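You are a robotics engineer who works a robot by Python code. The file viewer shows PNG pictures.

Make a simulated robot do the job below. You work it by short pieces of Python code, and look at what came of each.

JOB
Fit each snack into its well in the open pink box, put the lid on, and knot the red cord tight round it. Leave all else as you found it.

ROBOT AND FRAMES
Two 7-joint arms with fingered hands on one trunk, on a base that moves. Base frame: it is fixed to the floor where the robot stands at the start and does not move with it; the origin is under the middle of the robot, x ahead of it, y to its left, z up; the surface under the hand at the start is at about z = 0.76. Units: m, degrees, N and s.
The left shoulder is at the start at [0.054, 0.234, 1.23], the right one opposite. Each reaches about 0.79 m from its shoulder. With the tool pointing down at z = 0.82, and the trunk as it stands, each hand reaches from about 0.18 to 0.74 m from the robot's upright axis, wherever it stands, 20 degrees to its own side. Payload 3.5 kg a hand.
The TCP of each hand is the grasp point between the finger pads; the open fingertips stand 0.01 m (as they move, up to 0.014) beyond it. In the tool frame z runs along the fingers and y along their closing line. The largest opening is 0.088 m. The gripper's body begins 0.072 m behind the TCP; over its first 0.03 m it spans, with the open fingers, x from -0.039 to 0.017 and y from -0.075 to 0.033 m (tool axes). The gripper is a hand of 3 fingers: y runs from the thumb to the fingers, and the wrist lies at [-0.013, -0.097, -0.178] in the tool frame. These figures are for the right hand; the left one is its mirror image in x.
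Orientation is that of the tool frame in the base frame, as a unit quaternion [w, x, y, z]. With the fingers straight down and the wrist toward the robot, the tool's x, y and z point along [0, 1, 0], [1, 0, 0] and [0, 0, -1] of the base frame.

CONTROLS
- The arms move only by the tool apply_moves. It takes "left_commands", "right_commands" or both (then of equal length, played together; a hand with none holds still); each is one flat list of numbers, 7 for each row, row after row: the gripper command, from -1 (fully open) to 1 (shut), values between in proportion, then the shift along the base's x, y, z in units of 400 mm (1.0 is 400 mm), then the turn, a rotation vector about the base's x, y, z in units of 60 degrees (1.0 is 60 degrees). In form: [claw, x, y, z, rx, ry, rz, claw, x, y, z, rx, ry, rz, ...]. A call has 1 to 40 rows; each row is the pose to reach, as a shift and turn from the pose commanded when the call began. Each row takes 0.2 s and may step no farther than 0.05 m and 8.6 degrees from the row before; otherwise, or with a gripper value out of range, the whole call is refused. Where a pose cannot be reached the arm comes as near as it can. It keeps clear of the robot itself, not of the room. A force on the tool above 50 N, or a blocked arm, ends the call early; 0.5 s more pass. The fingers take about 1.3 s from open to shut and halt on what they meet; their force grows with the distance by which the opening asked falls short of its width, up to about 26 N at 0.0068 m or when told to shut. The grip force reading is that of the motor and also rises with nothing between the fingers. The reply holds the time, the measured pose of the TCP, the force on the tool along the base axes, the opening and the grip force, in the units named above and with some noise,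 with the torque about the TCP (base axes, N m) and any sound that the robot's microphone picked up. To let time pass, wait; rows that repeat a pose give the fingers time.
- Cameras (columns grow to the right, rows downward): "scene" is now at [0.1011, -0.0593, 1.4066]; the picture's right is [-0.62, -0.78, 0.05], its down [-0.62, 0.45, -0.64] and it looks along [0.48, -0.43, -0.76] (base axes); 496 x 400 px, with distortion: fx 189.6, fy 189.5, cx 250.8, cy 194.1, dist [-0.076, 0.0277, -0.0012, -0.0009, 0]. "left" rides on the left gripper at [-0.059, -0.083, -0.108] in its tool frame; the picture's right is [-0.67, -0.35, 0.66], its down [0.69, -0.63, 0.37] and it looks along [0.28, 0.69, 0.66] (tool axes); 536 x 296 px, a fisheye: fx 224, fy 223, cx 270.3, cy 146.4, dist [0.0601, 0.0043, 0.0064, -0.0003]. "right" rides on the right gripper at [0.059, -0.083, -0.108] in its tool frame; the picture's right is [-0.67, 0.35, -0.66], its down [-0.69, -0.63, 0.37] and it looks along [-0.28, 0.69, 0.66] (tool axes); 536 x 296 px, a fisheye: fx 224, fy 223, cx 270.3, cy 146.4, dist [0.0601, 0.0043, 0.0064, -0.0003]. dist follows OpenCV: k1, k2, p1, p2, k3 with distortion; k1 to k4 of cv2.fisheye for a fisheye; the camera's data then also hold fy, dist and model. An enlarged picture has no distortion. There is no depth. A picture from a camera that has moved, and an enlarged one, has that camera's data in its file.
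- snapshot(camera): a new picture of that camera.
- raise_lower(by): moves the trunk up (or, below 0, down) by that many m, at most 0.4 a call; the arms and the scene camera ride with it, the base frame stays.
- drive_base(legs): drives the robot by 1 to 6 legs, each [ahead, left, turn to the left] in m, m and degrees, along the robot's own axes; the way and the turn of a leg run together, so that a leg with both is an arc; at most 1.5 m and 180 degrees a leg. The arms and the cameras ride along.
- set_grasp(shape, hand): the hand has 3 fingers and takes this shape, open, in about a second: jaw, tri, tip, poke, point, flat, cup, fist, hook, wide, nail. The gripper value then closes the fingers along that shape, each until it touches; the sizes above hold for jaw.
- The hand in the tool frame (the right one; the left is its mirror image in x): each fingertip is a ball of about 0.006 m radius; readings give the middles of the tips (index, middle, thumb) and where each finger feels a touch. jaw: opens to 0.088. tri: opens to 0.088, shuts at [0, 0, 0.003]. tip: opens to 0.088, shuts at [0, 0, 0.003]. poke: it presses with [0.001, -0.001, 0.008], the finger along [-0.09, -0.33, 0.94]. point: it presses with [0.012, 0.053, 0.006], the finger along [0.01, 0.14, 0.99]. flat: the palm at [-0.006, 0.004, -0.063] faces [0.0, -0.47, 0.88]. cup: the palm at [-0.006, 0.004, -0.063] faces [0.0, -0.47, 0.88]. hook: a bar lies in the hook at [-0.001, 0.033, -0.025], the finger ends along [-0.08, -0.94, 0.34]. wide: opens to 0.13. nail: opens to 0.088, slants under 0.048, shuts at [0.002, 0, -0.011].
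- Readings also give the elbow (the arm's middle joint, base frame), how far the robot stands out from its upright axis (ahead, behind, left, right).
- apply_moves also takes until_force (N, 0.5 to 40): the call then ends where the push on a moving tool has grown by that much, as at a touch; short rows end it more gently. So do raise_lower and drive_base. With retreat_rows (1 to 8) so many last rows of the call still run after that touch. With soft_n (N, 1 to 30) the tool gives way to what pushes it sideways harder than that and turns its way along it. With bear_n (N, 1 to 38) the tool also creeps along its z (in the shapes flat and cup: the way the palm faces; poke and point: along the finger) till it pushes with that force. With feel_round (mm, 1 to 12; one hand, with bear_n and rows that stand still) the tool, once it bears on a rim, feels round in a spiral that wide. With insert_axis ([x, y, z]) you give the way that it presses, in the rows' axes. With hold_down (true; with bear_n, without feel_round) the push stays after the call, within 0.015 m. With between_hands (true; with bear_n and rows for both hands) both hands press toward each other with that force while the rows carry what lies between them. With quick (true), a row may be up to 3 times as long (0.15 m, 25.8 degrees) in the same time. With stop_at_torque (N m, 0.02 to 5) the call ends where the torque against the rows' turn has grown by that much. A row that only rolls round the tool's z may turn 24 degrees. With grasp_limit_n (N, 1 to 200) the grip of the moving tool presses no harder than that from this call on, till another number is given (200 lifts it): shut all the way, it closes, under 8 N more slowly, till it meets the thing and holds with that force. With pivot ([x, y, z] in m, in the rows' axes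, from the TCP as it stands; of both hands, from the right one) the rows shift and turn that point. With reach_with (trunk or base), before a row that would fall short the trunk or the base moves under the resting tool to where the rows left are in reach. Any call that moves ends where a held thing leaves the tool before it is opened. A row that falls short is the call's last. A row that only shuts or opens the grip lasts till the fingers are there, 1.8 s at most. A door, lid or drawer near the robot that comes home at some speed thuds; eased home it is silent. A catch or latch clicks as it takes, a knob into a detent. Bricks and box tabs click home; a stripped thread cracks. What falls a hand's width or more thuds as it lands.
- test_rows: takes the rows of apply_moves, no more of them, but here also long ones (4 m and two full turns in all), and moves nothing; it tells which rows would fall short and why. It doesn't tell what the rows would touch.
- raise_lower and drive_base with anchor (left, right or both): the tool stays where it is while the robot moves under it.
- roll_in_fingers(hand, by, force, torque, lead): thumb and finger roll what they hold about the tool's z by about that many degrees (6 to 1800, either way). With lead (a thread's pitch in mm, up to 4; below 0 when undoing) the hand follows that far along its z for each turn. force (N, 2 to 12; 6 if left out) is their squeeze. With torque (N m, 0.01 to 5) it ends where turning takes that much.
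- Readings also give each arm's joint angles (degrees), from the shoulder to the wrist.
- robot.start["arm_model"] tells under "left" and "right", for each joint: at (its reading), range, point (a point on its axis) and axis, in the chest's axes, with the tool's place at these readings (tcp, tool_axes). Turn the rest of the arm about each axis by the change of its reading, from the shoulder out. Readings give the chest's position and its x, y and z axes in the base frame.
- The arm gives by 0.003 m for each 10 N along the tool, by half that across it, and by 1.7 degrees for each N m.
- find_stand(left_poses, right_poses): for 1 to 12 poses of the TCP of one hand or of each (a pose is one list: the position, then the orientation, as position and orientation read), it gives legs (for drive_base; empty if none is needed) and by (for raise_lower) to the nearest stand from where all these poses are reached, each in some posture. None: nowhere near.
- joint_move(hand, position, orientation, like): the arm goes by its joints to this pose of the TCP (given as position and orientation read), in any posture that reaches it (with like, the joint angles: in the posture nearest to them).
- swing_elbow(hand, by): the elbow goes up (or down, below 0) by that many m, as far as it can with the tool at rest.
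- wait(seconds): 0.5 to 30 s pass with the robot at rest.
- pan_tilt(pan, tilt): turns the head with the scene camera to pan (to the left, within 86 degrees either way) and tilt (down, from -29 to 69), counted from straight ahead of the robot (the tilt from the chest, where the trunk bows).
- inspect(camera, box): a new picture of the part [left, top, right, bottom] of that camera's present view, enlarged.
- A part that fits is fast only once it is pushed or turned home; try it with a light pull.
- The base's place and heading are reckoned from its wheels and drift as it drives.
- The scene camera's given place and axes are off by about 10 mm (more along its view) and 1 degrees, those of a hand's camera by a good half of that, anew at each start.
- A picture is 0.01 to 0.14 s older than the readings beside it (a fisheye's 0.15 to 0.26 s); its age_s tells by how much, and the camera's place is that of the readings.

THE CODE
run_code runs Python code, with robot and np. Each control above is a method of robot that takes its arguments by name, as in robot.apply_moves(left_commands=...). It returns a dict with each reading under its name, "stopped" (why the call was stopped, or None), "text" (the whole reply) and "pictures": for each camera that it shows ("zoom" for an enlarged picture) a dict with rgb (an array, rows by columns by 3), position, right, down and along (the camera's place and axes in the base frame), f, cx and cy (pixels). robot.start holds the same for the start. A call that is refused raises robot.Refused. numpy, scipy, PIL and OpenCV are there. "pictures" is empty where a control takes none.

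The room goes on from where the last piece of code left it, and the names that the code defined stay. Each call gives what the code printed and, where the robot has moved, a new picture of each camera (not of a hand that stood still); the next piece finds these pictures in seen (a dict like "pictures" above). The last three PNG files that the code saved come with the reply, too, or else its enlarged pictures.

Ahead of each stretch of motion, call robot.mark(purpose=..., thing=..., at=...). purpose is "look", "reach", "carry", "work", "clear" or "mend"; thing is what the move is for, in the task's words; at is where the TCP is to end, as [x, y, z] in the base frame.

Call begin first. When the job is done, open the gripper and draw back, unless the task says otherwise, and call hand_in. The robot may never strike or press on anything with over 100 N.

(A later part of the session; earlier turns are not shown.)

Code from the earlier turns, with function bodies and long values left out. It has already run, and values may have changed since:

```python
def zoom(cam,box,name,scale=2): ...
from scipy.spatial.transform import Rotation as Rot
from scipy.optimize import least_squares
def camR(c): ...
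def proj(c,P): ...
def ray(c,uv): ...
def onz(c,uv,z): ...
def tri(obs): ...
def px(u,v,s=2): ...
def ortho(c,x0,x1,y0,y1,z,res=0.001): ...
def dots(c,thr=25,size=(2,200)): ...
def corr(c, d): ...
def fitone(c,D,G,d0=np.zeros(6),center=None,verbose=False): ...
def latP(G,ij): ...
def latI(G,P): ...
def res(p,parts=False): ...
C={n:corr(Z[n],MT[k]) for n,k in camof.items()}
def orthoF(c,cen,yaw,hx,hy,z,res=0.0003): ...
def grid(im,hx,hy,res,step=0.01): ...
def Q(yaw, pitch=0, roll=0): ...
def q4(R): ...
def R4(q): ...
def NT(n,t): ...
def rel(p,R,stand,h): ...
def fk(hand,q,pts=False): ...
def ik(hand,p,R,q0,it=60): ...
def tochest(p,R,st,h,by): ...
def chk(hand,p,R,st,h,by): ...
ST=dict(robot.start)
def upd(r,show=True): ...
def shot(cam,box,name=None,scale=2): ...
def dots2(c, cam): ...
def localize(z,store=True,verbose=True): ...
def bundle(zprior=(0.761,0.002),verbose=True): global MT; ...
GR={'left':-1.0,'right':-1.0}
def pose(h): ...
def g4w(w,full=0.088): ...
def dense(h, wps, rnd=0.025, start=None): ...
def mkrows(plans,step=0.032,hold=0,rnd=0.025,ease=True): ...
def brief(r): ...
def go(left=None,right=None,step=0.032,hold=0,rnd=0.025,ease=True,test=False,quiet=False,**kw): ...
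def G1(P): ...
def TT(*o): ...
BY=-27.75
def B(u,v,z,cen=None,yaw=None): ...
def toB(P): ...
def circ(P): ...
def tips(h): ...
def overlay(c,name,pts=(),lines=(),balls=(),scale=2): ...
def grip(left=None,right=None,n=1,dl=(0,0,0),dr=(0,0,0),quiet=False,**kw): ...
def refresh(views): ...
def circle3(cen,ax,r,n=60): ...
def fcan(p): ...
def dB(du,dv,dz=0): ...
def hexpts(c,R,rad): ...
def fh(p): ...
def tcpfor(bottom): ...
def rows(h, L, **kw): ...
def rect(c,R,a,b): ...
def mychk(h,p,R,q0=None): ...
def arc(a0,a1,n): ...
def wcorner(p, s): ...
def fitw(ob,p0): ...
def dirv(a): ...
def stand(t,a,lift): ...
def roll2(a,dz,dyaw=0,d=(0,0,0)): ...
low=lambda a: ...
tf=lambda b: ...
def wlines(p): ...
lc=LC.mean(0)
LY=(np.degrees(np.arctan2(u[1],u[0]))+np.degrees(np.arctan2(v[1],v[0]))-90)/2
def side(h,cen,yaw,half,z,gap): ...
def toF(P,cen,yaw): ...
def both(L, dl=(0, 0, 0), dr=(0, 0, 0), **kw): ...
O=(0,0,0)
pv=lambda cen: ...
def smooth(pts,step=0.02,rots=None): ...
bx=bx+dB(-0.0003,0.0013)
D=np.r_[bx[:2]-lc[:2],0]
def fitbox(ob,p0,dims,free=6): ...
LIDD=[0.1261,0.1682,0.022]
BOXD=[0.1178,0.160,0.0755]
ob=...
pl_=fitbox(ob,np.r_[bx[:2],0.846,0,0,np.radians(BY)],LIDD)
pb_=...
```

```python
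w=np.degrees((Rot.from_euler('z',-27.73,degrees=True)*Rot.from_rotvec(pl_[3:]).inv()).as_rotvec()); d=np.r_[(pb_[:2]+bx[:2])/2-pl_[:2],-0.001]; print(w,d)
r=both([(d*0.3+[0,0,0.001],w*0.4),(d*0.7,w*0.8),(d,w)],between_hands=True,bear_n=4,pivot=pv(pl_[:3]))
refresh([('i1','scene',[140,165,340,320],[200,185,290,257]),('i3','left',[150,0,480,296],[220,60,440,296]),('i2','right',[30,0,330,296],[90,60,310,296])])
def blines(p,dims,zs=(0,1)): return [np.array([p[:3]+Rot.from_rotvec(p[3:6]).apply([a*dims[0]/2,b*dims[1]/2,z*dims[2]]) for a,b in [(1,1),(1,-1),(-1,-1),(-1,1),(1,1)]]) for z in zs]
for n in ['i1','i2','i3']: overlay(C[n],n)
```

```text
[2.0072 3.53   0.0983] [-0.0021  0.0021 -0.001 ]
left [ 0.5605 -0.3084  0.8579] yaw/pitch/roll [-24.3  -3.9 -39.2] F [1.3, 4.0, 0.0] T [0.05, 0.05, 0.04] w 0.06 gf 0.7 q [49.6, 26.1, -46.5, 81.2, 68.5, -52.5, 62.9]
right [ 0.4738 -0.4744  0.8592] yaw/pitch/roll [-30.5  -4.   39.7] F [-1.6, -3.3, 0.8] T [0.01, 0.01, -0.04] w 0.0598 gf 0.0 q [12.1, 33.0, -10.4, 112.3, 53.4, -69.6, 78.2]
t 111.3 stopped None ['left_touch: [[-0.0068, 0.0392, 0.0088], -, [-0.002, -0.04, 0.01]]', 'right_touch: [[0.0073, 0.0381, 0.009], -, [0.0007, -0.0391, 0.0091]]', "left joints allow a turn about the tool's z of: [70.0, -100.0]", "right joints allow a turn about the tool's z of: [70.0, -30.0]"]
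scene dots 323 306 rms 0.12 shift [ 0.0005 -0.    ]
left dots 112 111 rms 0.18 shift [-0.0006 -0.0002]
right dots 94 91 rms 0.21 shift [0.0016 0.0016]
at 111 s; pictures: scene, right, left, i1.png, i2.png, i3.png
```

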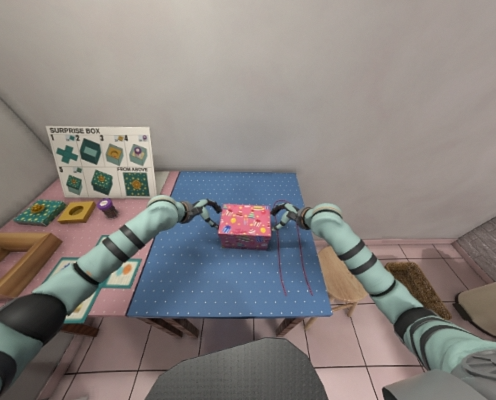

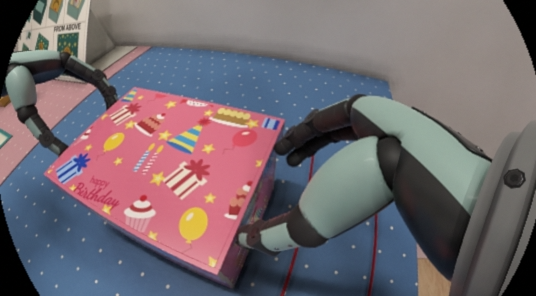

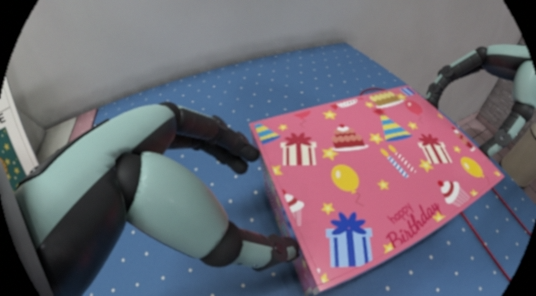

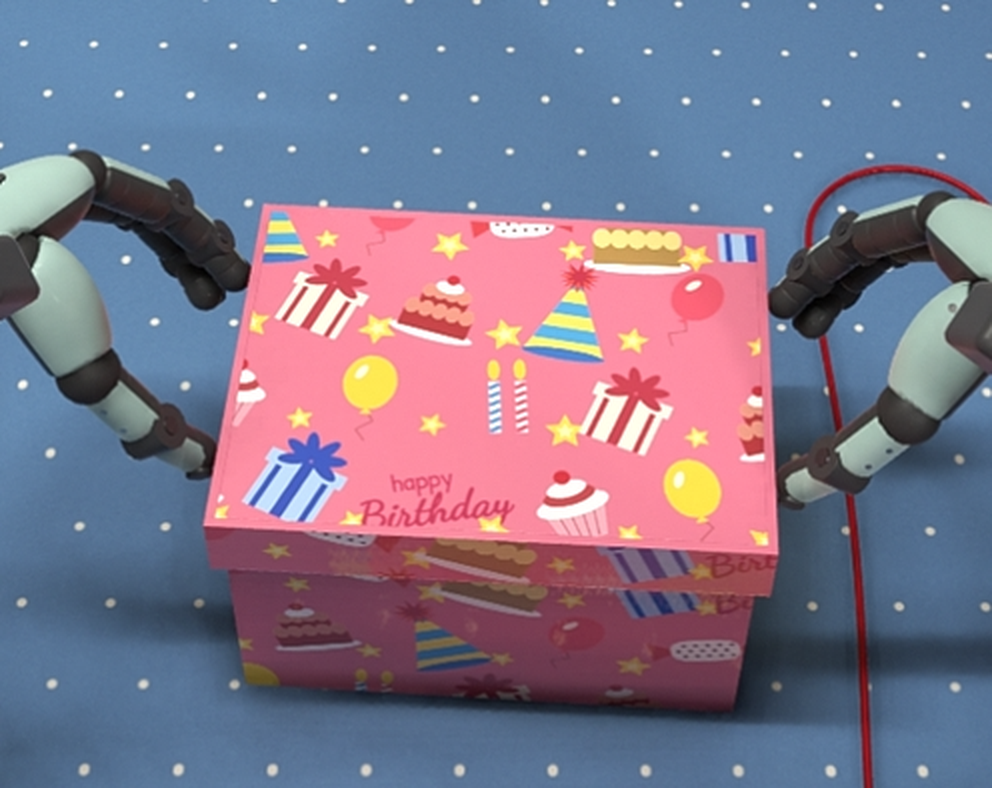

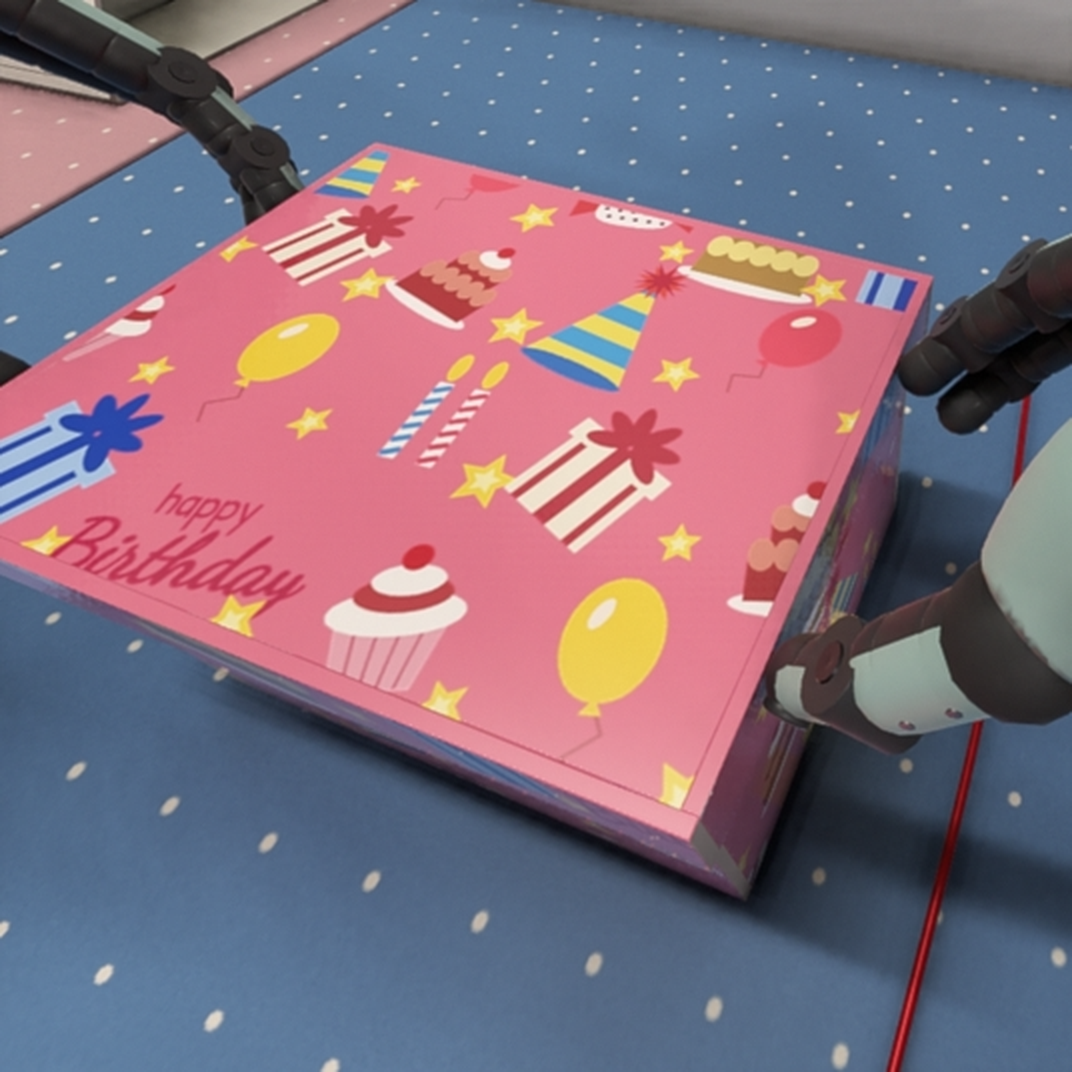

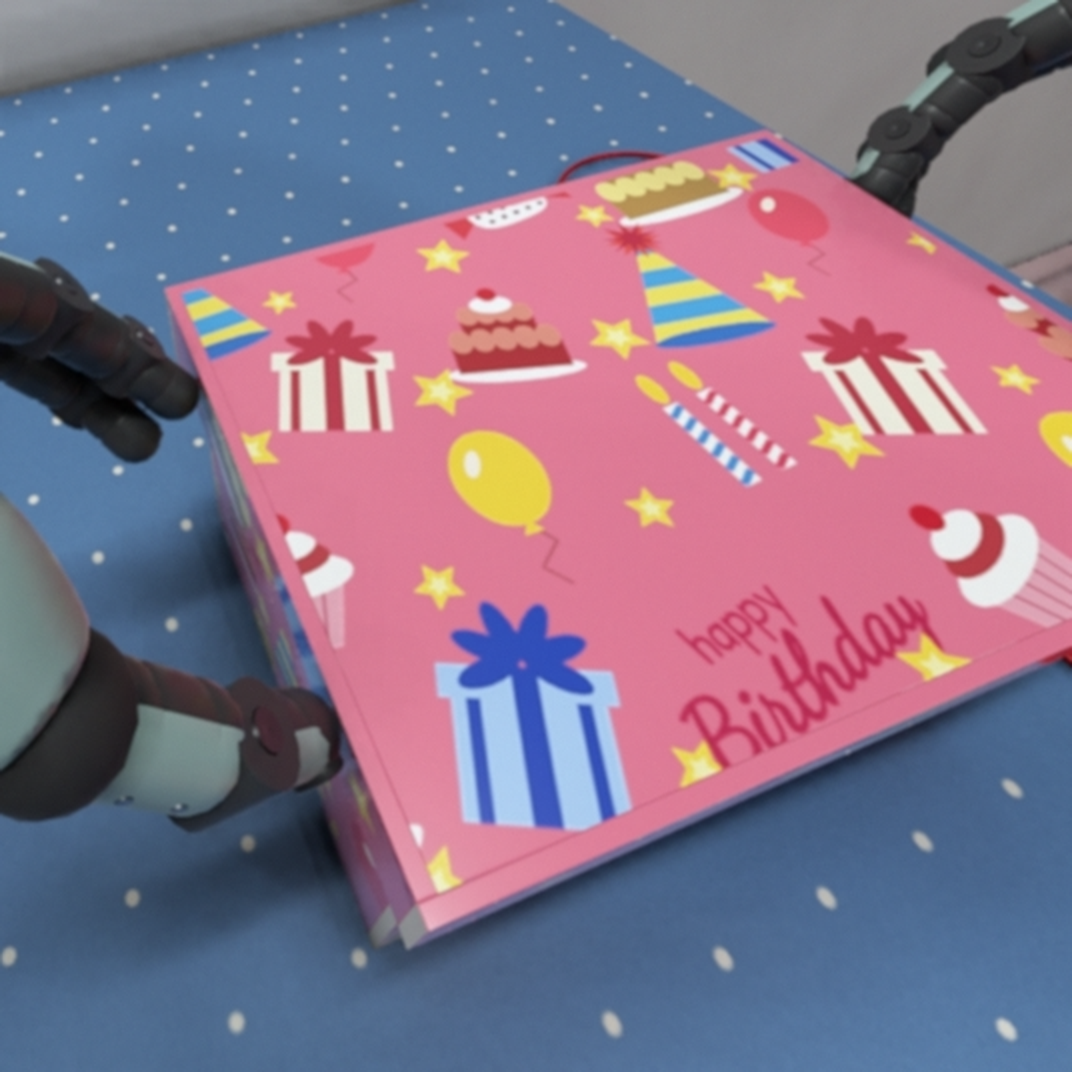

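```python
ob=[('i1',(1,1,1),263,204),('i1',(1,-1,1),765,228),('i1',(-1,-1,1),778,554),('i1',(-1,1,1),203,524),('i1',(-1,1,0),211,567),('i1',(-1,-1,0),769,597),
('i2',(1,1,1),379,142),('i2',(1,-1,1),933,275),('i2',(-1,-1,1),689,840),('i3',(1,1,1),165,288),('i3',(1,-1,1),767,129),('i3',(-1,1,1),428,931),('i3',(-1,1,0),408,950)]
pl_=fitbox(ob,np.r_[bx[:2],0.846,0,0,np.radians(BY)],LIDD)
pb_=fitbox([('i1',(-1,1,0),244,683),('i1',(-1,-1,0),735,711),('i2',(-1,-1,0),746,899),('i3',(-1,1,0),377,947)],np.r_[bx[:2],0.763,0,0,np.radians(BY)],BOXD,3)
print(toB(pl_[:3]),toB(pb_[:3]))
```

```text
res mm 0.3 0.93 origin [ 0.5172 -0.392   0.8416] ypr [-27.523    0.3567  -0.245 ]
res mm 0.46 0.91 origin [ 0.5168 -0.3924  0.763 ] ypr [-27.8317   0.       0.    ]
[[-0.      0.0004  0.8416]] [[-0.0002 -0.0001  0.763 ]]
at 111 s; pictures: none, as the robot has not moved
```

```python
d=dB(0,-0.0004); w=(0,0,-0.25)
zs=[0.001,0.003,0.005,0.008,0.012,0.016,0.019,0.021,0.023,0.025]
try: r=both([(d+[0,0,-z],w) for z in zs],between_hands=True,bear_n=4,pivot=pv(pl_[:3]),until_force=4)
except robot.Refused as e: print('refused',e)
refresh([('i1','scene',[140,165,340,320],[200,185,290,257])]); overlay(C['i1'],'i1',lines=blines(np.r_[bx[:2],0.8193,0,0,np.radians(BY)],LIDD,(1,)))
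```

```text
left [ 0.5607 -0.3087  0.8347] yaw/pitch/roll [-24.7  -4.1 -39.4] F [2.7, 4.1, 1.4] T [0.01, -0.03, 0.11] w 0.0599 gf 0.4 q [48.5, 24.5, -47.2, 77.2, 68.8, -48.9, 58.1]
right [ 0.4738 -0.4752  0.8362] yaw/pitch/roll [-30.6  -3.9  39.7] F [-3.5, -5.1, 1.5] T [-0.01, 0.0, -0.08] w 0.0601 gf 0.6 q [10.8, 31.7, -11.4, 109.2, 50.9, -64.9, 74.8]
t 113.7 stopped None ['left_touch: [[-0.0072, 0.0388, 0.0093], -, [-0.0024, -0.0405, 0.0101]]', 'right_touch: [[0.0067, 0.0382, 0.009], -, [0.0018, -0.0411, 0.0097]]', "left joints allow a turn about the tool's z of: [70.0, -100.0]", "right joints allow a turn about the tool's z of: [80.0, -30.0]"]
scene dots 329 316 rms 0.14 shift [ 0.0007 -0.    ]
at 114 s; pictures: scene, right, left, i1.png
```

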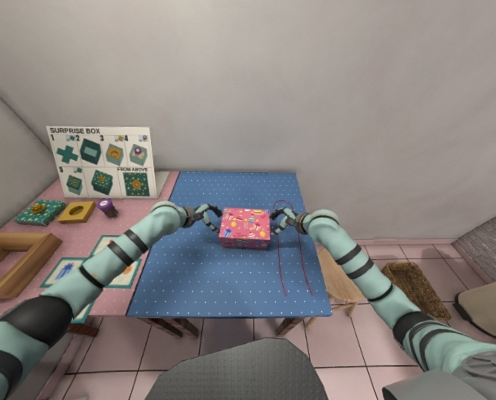

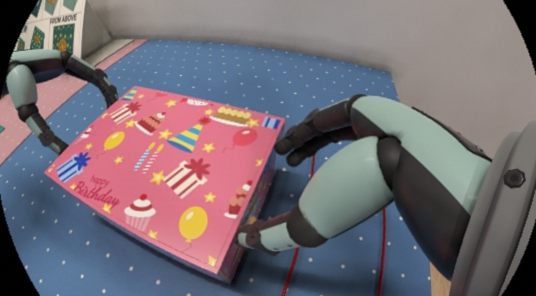

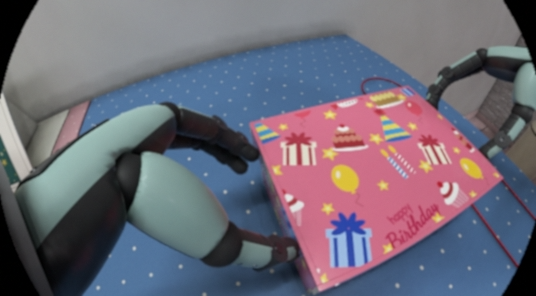

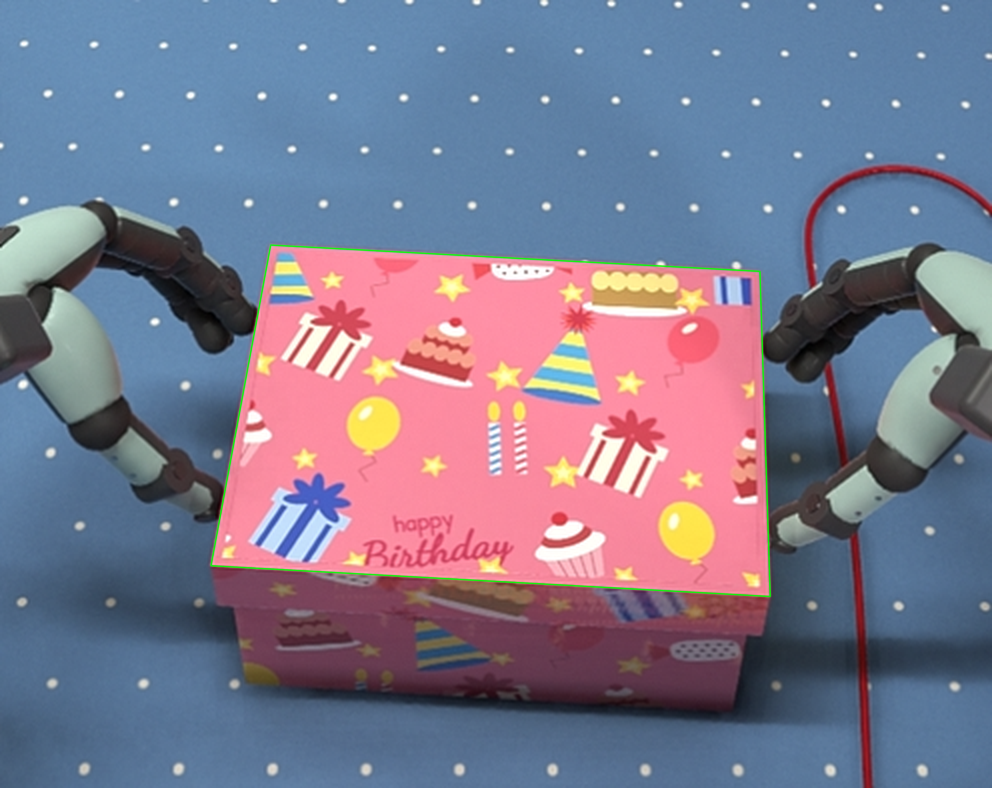

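```python
bx0=np.array([0.5167,-0.3937]); BY0=-27.75
pl,Rl=pose('left'); pr,Rr=pose('right')
pR,RR=side('right',bx,BY,0.08,0.792,0.004)
Lw=[(pl+dB(0,0.02,0.005),),(B(-0.15,0.2,0.88),Q(BY-45,0,-10),g4w(0.03,0.13))]
Rw=[(pr+dB(0,-0.008,-0.004),),(pR+dB(0,-0.006,0.012),RR),(pR,)]
robot.mark(purpose='reach',thing='pink box',at=[float(x) for x in pR])
r=go(Lw,Rw,step=0.03)
robot.mark(purpose='work',thing='pink box',at=[float(x) for x in pR+dB(0,0.106)])
r=go(None,[(pR+dB(0,0.106),)],step=0.016)
refresh([('i1','scene',[140,165,340,320],[165,180,285,275])]); overlay(C['i1'],'i1',lines=blines(np.r_[bx[:2]+dB(0,0.102)[:2],0.8193,0,0,np.radians(BY)],LIDD,(1,)))
```

```text
left [ 0.4768 -0.1467  0.8805] yaw/pitch/roll [-72.9  -0.2  -9.9] F [-0.7, -0.1, 0.6] T [0.01, 0.04, -0.01] w 0.0302 gf 0.0 q [45.8, 54.3, -48.9, 109.3, 96.3, -65.7, 12.1]
right [ 0.4731 -0.4729  0.7904] yaw/pitch/roll [-30.8  -0.4  40.3] F [0.8, -0.6, -0.5] T [0.01, -0.02, -0.02] w 0.0615 gf 0.0 q [7.8, 28.5, -13.3, 102.9, 43.6, -51.7, 66.1]
t 116.7 stopped None ["left joints allow a turn about the tool's z of: [110.0, -100.0]", "right joints allow a turn about the tool's z of: [100.0, -30.0]"]
left [ 0.477  -0.1467  0.8804] yaw/pitch/roll [-72.9  -0.3  -9.9] F [0.3, 0.4, -0.6] T [0.01, 0.0, -0.01] w 0.0307 gf 0.1 q [45.8, 54.2, -48.9, 109.3, 96.3, -65.7, 12.2]
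right [ 0.5232 -0.3793  0.7923] yaw/pitch/roll [-30.7  -0.4  40. ] F [0.4, -1.1, -0.6] T [-0.01, -0.01, -0.02] w 0.0524 gf 0.1 q [15.3, 13.5, -17.5, 97.4, 29.1, -57.4, 72.6]
t 119.0 stopped None ['right_touch: [[0.0084, 0.0348, 0.0102], -, -]', "right joints allow a turn about the tool's z of: [40.0, -290.0]"]
scene dots 316 302 rms 0.14 shift [ 0.0006 -0.    ]
at 119 s; pictures: scene, right, left, i1.png
```

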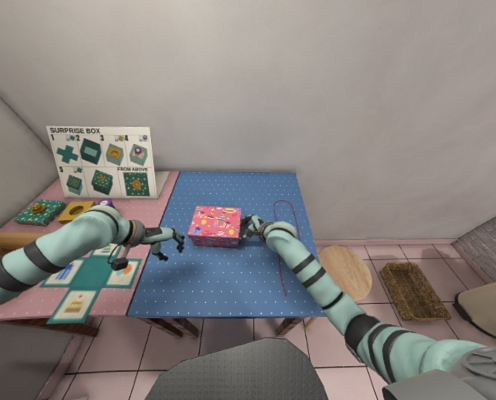

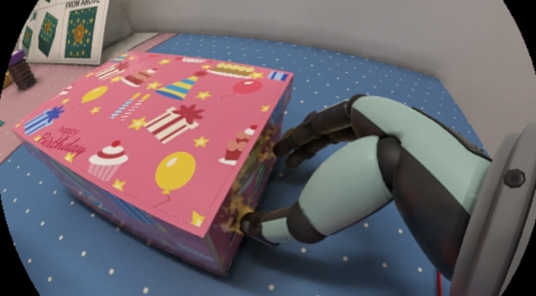

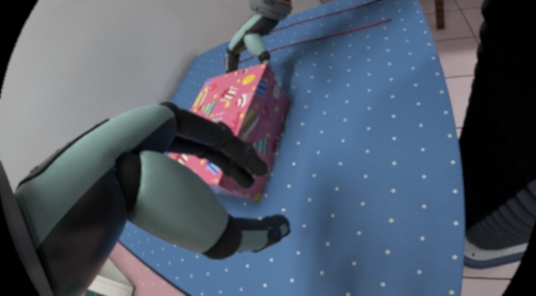

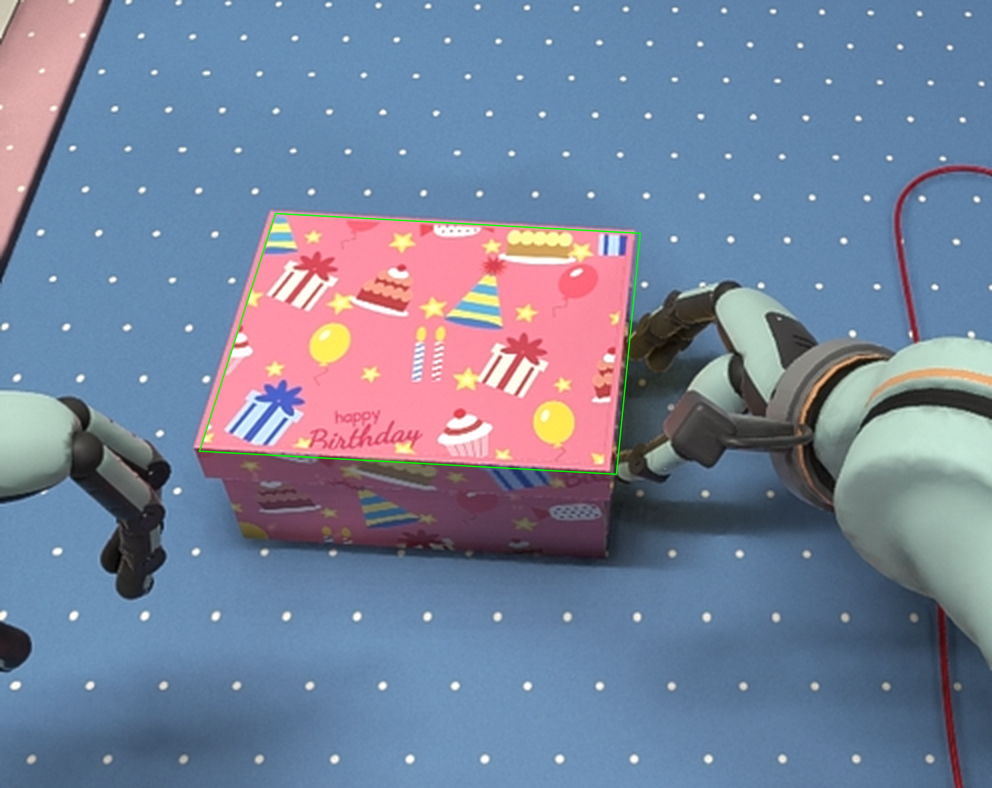

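```python
def redmask(c,thr=1.0):
    a=c['rgb'].astype(np.float32); R_,G_,B_=a[...,0],a[...,1],a[...,2]
    return (R_>2.2*G_+12)&(R_>1.7*B_)&(R_>55)&(G_<70)
def cordpts(c,z):
    m=redmask(c); yy,xx=np.nonzero(m); return onz(c,np.c_[xx,yy],z)
pr,Rr=pose('right')
e1=np.array([0.287,-0.423]); e2=np.array([0.254,-0.497])
Rw=[(pr+dB(-0.005,-0.03,0.02),),([0.33,-0.55,0.87],Q(40),g4w(0.024)),([0.245,-0.575,0.85],Q(78))]
Lw=[([0.39,-0.25,0.87],Q(-90)),(np.r_[e1,0.81],Q(-104),g4w(0.024,0.13))]
go(Lw,Rw,test=True)
robot.mark(purpose='reach',thing='red cord',at=[float(x) for x in np.r_[e1,0.772]])
r=go(Lw,Rw,step=0.032); print(ST['left_fingertips'],ST['left_elbow'],ST['right_elbow'])
refresh([('i1','scene',[140,165,340,320],[240,240,330,312]),('i3','left',[150,0,480,296],[220,120,396,296]),('i2','right',[30,0,330,296],[90,60,310,296])])
for n in ['i1','i2','i3']: overlay(C[n],n,balls=tips('left'))
```

```text
24 rows: every row is in reach
left fingertips at the last pose, as now bent (base frame): [[0.277, -0.442, 0.806], [0.29, -0.447, 0.806], [0.292, -0.403, 0.807]]
right fingertips at the last pose, as now bent (base frame): [[0.247, -0.543, 0.846], [0.261, -0.545, 0.847], [0.239, -0.608, 0.847]]
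left [ 0.2874 -0.4252  0.809 ] yaw/pitch/roll [-103.9    0.3   -0.3] F [-0.5, -0.1, 0.2] T [0.02, 0.02, -0.01] w 0.0238 gf 0.1 q [55.5, 3.3, -70.9, 86.7, 69.1, -66.7, 12.1]
right [ 0.2435 -0.5783  0.8506] yaw/pitch/roll [77.9  0.3  0. ] F [0.5, 0.2, -0.1] T [0.03, 0.0, 0.01] w 0.0246 gf 0.0 q [-8.2, 77.7, -7.8, 114.1, 129.1, -75.6, -58.4]
t 124.5 stopped None ["left joints allow a turn about the tool's z of: [70.0, -60.0]", "right joints allow a turn about the tool's z of: [190.0, -190.0]"]
[[-0.0053, 0.0188, 0.0038], [0.0079, 0.0171, 0.0031], [0.0002, -0.019, 0.0026]] [0.3433, -0.0423, 0.9862] [-0.0392, -0.7032, 1.1117]
scene dots 309 288 rms 0.13 shift [ 0.0006 -0.0001]
left dots 57 57 rms 0.23 shift [-0.0008 -0.0002]
right dots 36 36 rms 0.18 shift [-0.0008 -0.0022]
at 125 s; pictures: scene, right, left, i1.png, i2.png, i3.png
```

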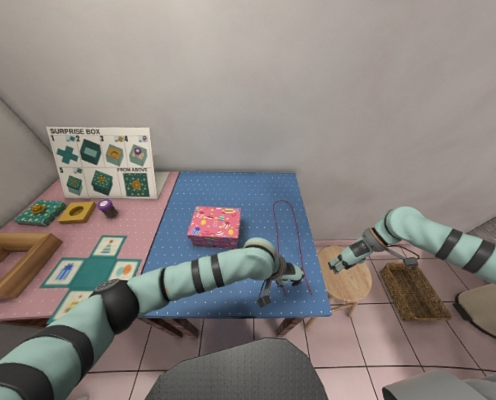

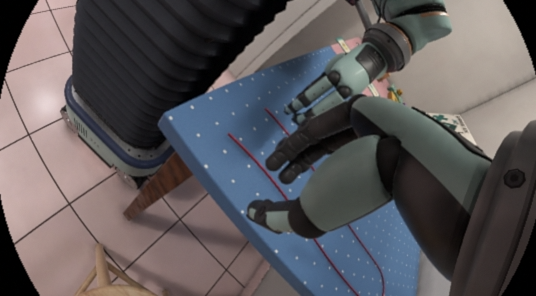

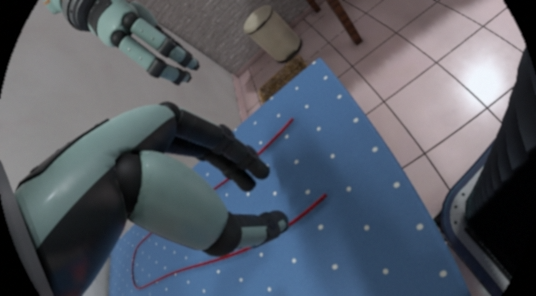

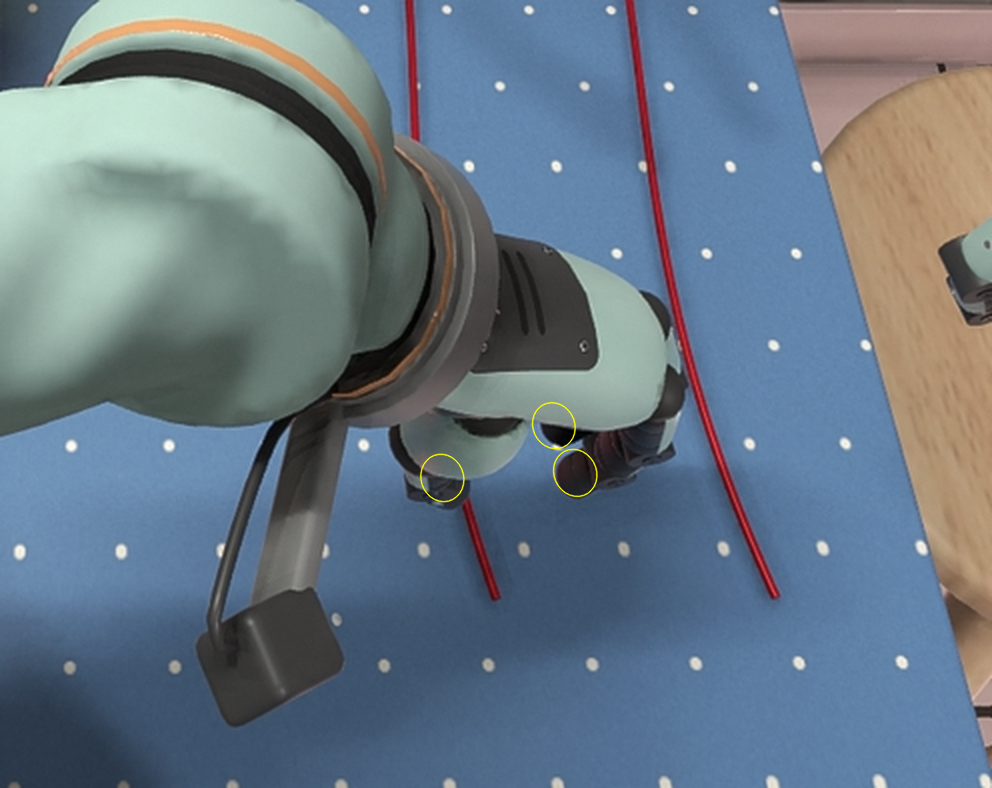

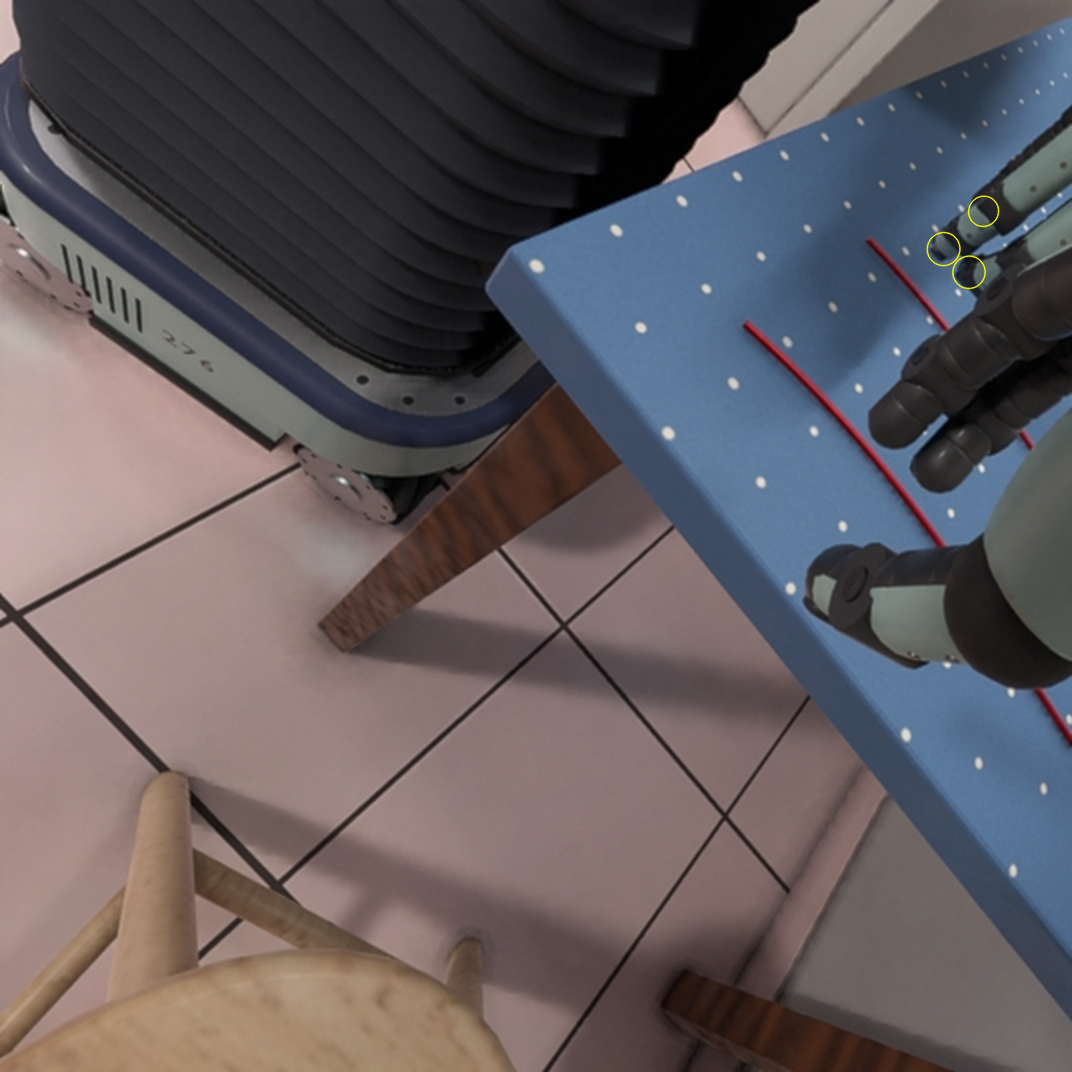

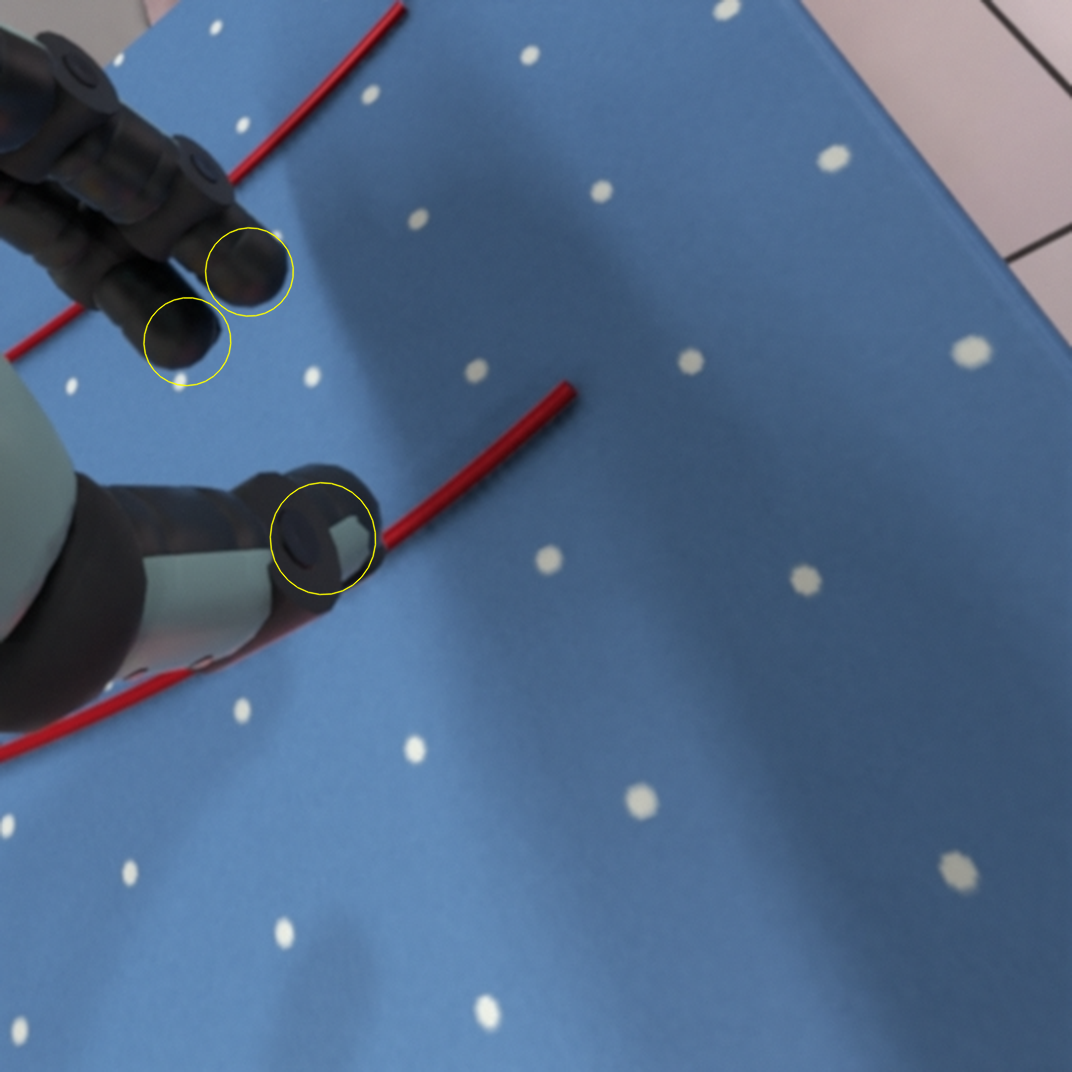

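```python
q=onz(C['i3'],[px(572,387),px(385,545),px(100,712)],0.764); q2=onz(C['i1'],[px(497,599),px(467,502),px(775,597),px(730,485),px(695,380)],0.764); print(q,q2)
print(TT(('i3',572,387),('i1',497,599),('i2',868,239)))
d=q[2]-q[0]; d/=np.linalg.norm(d); gp=q[0]+d*0.03; print(gp,np.degrees(np.arctan2(d[1],d[0])))
r=go([(np.r_[gp[:2],0.779],)],None,step=0.015)
r=rows('left',[(None,(0,0,-z),O) for z in np.arange(0.002,0.0141,0.002)],until_force=2)
print(tips('left'))
refresh([('i3','left',[150,0,480,296],[220,140,340,260]),('i2','right',[30,0,330,296],[230,80,330,170])])
for n in ['i2','i3']: overlay(C[n],n)
```

```text
[[ 0.2667 -0.4163  0.764 ]
 [ 0.3043 -0.4254  0.764 ]
 [ 0.366  -0.451   0.764 ]] [[ 0.2661 -0.4167  0.764 ]
 [ 0.2924 -0.423   0.764 ]
 [ 0.2324 -0.4911  0.764 ]
 [ 0.263  -0.4983  0.764 ]
 [ 0.2929 -0.5077  0.764 ]]
(array([ 0.2667, -0.4163,  0.7648]), [0.0004, 0.0007, 0.0009])
[ 0.295  -0.4262  0.764 ] -19.281047878370774
left [ 0.2935 -0.4252  0.7792] yaw/pitch/roll [-103.8    0.3   -0.2] F [-0.4, -0.7, 0.2] T [0.01, 0.03, 0.02] w 0.0238 gf 0.1 q [53.1, 2.1, -71.3, 81.2, 68.1, -62.7, 6.0]
right [ 0.2436 -0.5782  0.8507] yaw/pitch/roll [77.9  0.3  0. ] F [0.5, -0.4, -0.2] T [-0.01, -0.01, 0.02] w 0.0246 gf 0.1 q [-8.3, 77.8, -7.6, 114.2, 129.2, -75.5, -58.4]
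t 125.5 stopped None ["left joints allow a turn about the tool's z of: [60.0, -50.0]"]
left [ 0.2939 -0.426   0.7704] yaw/pitch/roll [-103.9    0.2   -0.3] F [1.7, -0.8, 0.6] T [0.01, 0.0, 0.01] w 0.0256 gf 0.0 q [52.5, 1.7, -71.6, 79.7, 67.6, -61.4, 4.5]
right [ 0.2438 -0.5783  0.8506] yaw/pitch/roll [77.9  0.3  0. ] F [-0.6, 0.4, -0.5] T [0.0, 0.0, 0.0] w 0.0246 gf 0.1 q [-8.2, 77.8, -7.6, 114.2, 129.2, -75.5, -58.4]
t 127.3 stopped stopped in row 7 (left hand): the force on the tool changed by as much as was asked; the commanded pose now lies on the row's line, as far along as the tool got ["left joints allow a turn about the tool's z of: [50.0, -50.0]", "stopped in row 7 (left hand): the force on the tool changed by as much as was asked; the commanded pose now lies on the row's line, as far along as the tool got"]
[[ 0.2846 -0.4423  0.768 ]
 [ 0.2974 -0.4445  0.7673]
 [ 0.2982 -0.4076  0.769 ]]
left dots 36 36 rms 0.27 shift [-0.0007 -0.0005]
right dots 49 48 rms 0.12 shift [-0.0016 -0.0022]
at 127 s; pictures: scene, left, i2.png, i3.png
```

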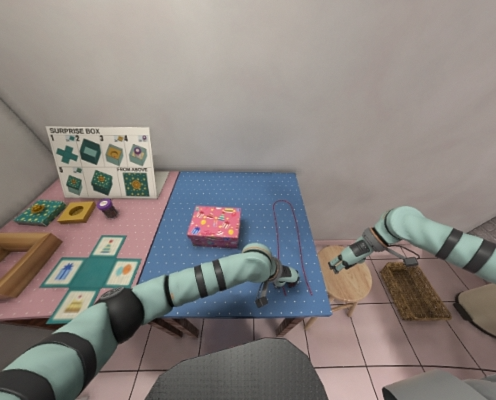

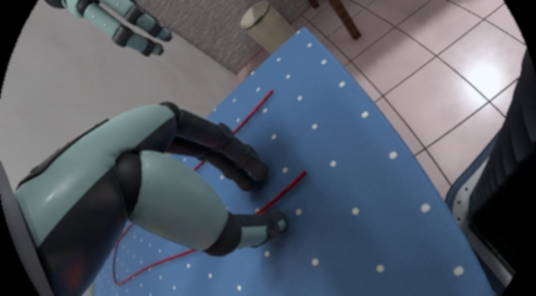

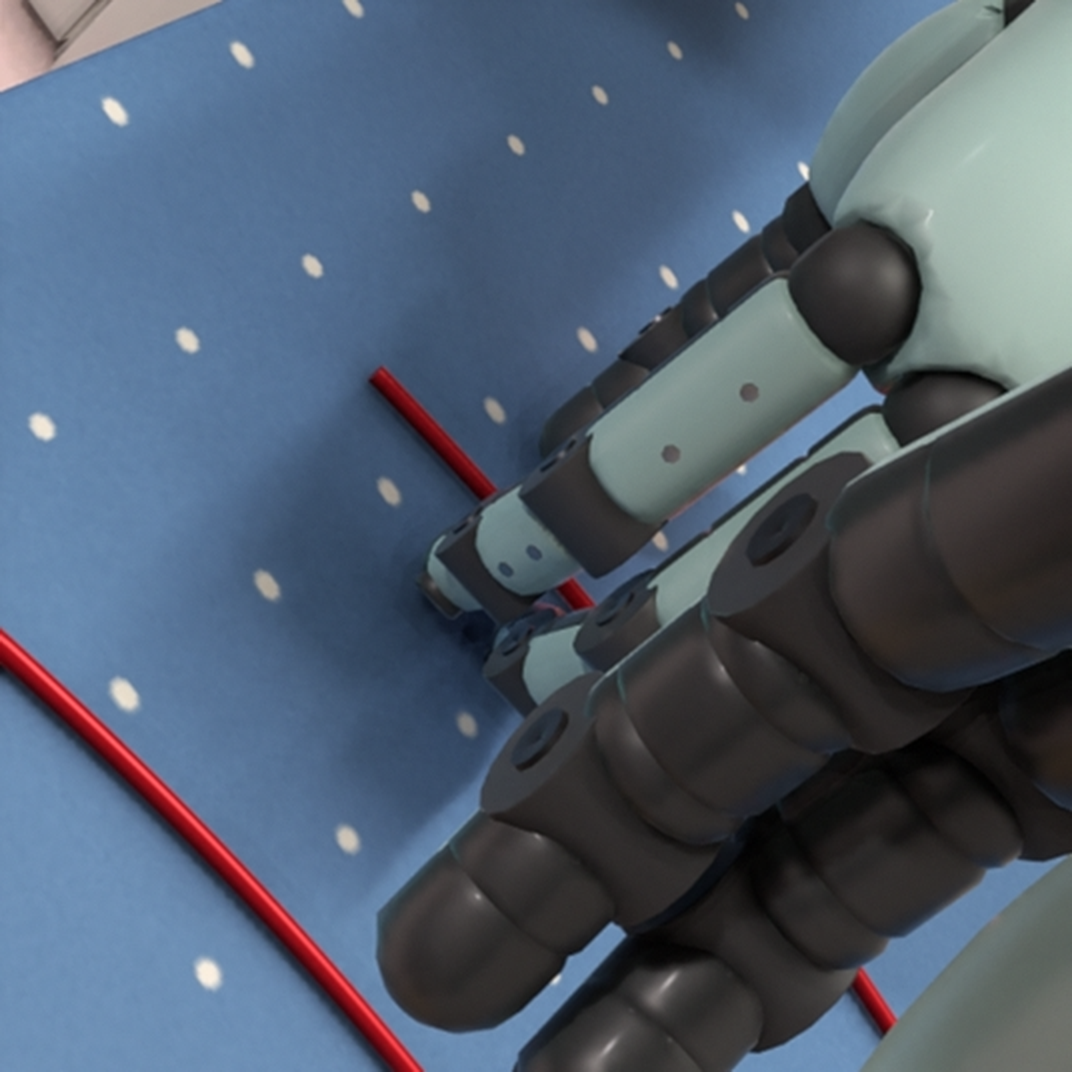

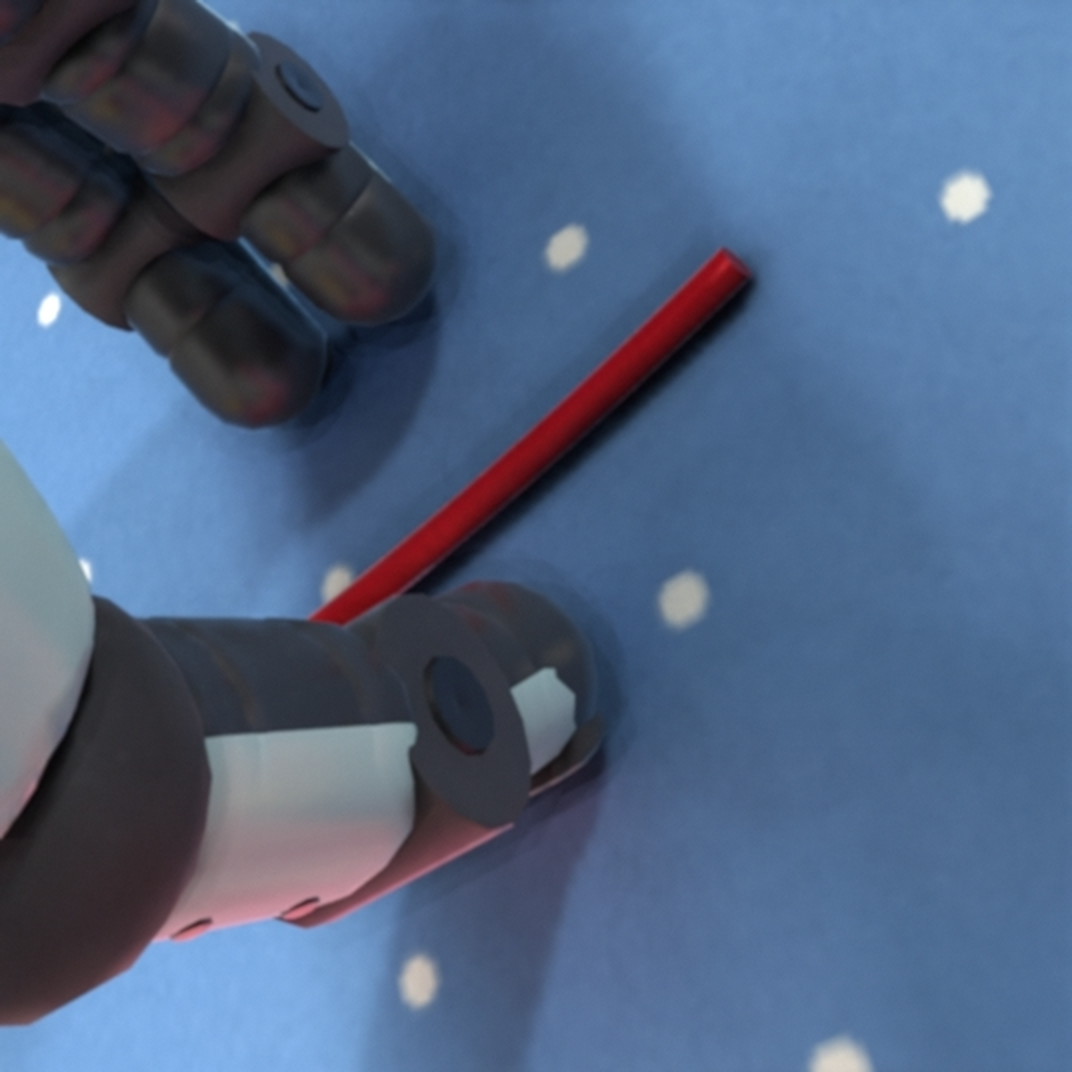

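```python
from PIL import Image
for cam in ('scene','left','right'):
    r=robot.snapshot(camera=cam)
    im=Image.fromarray(r['pictures'][cam]['rgb']); im=im.resize((im.width*2,im.height*2),Image.LANCZOS); im.save(f'/tmp/s_{cam}.png')
```

```text
at 127 s; pictures: s_scene.png, s_left.png, s_right.png
```

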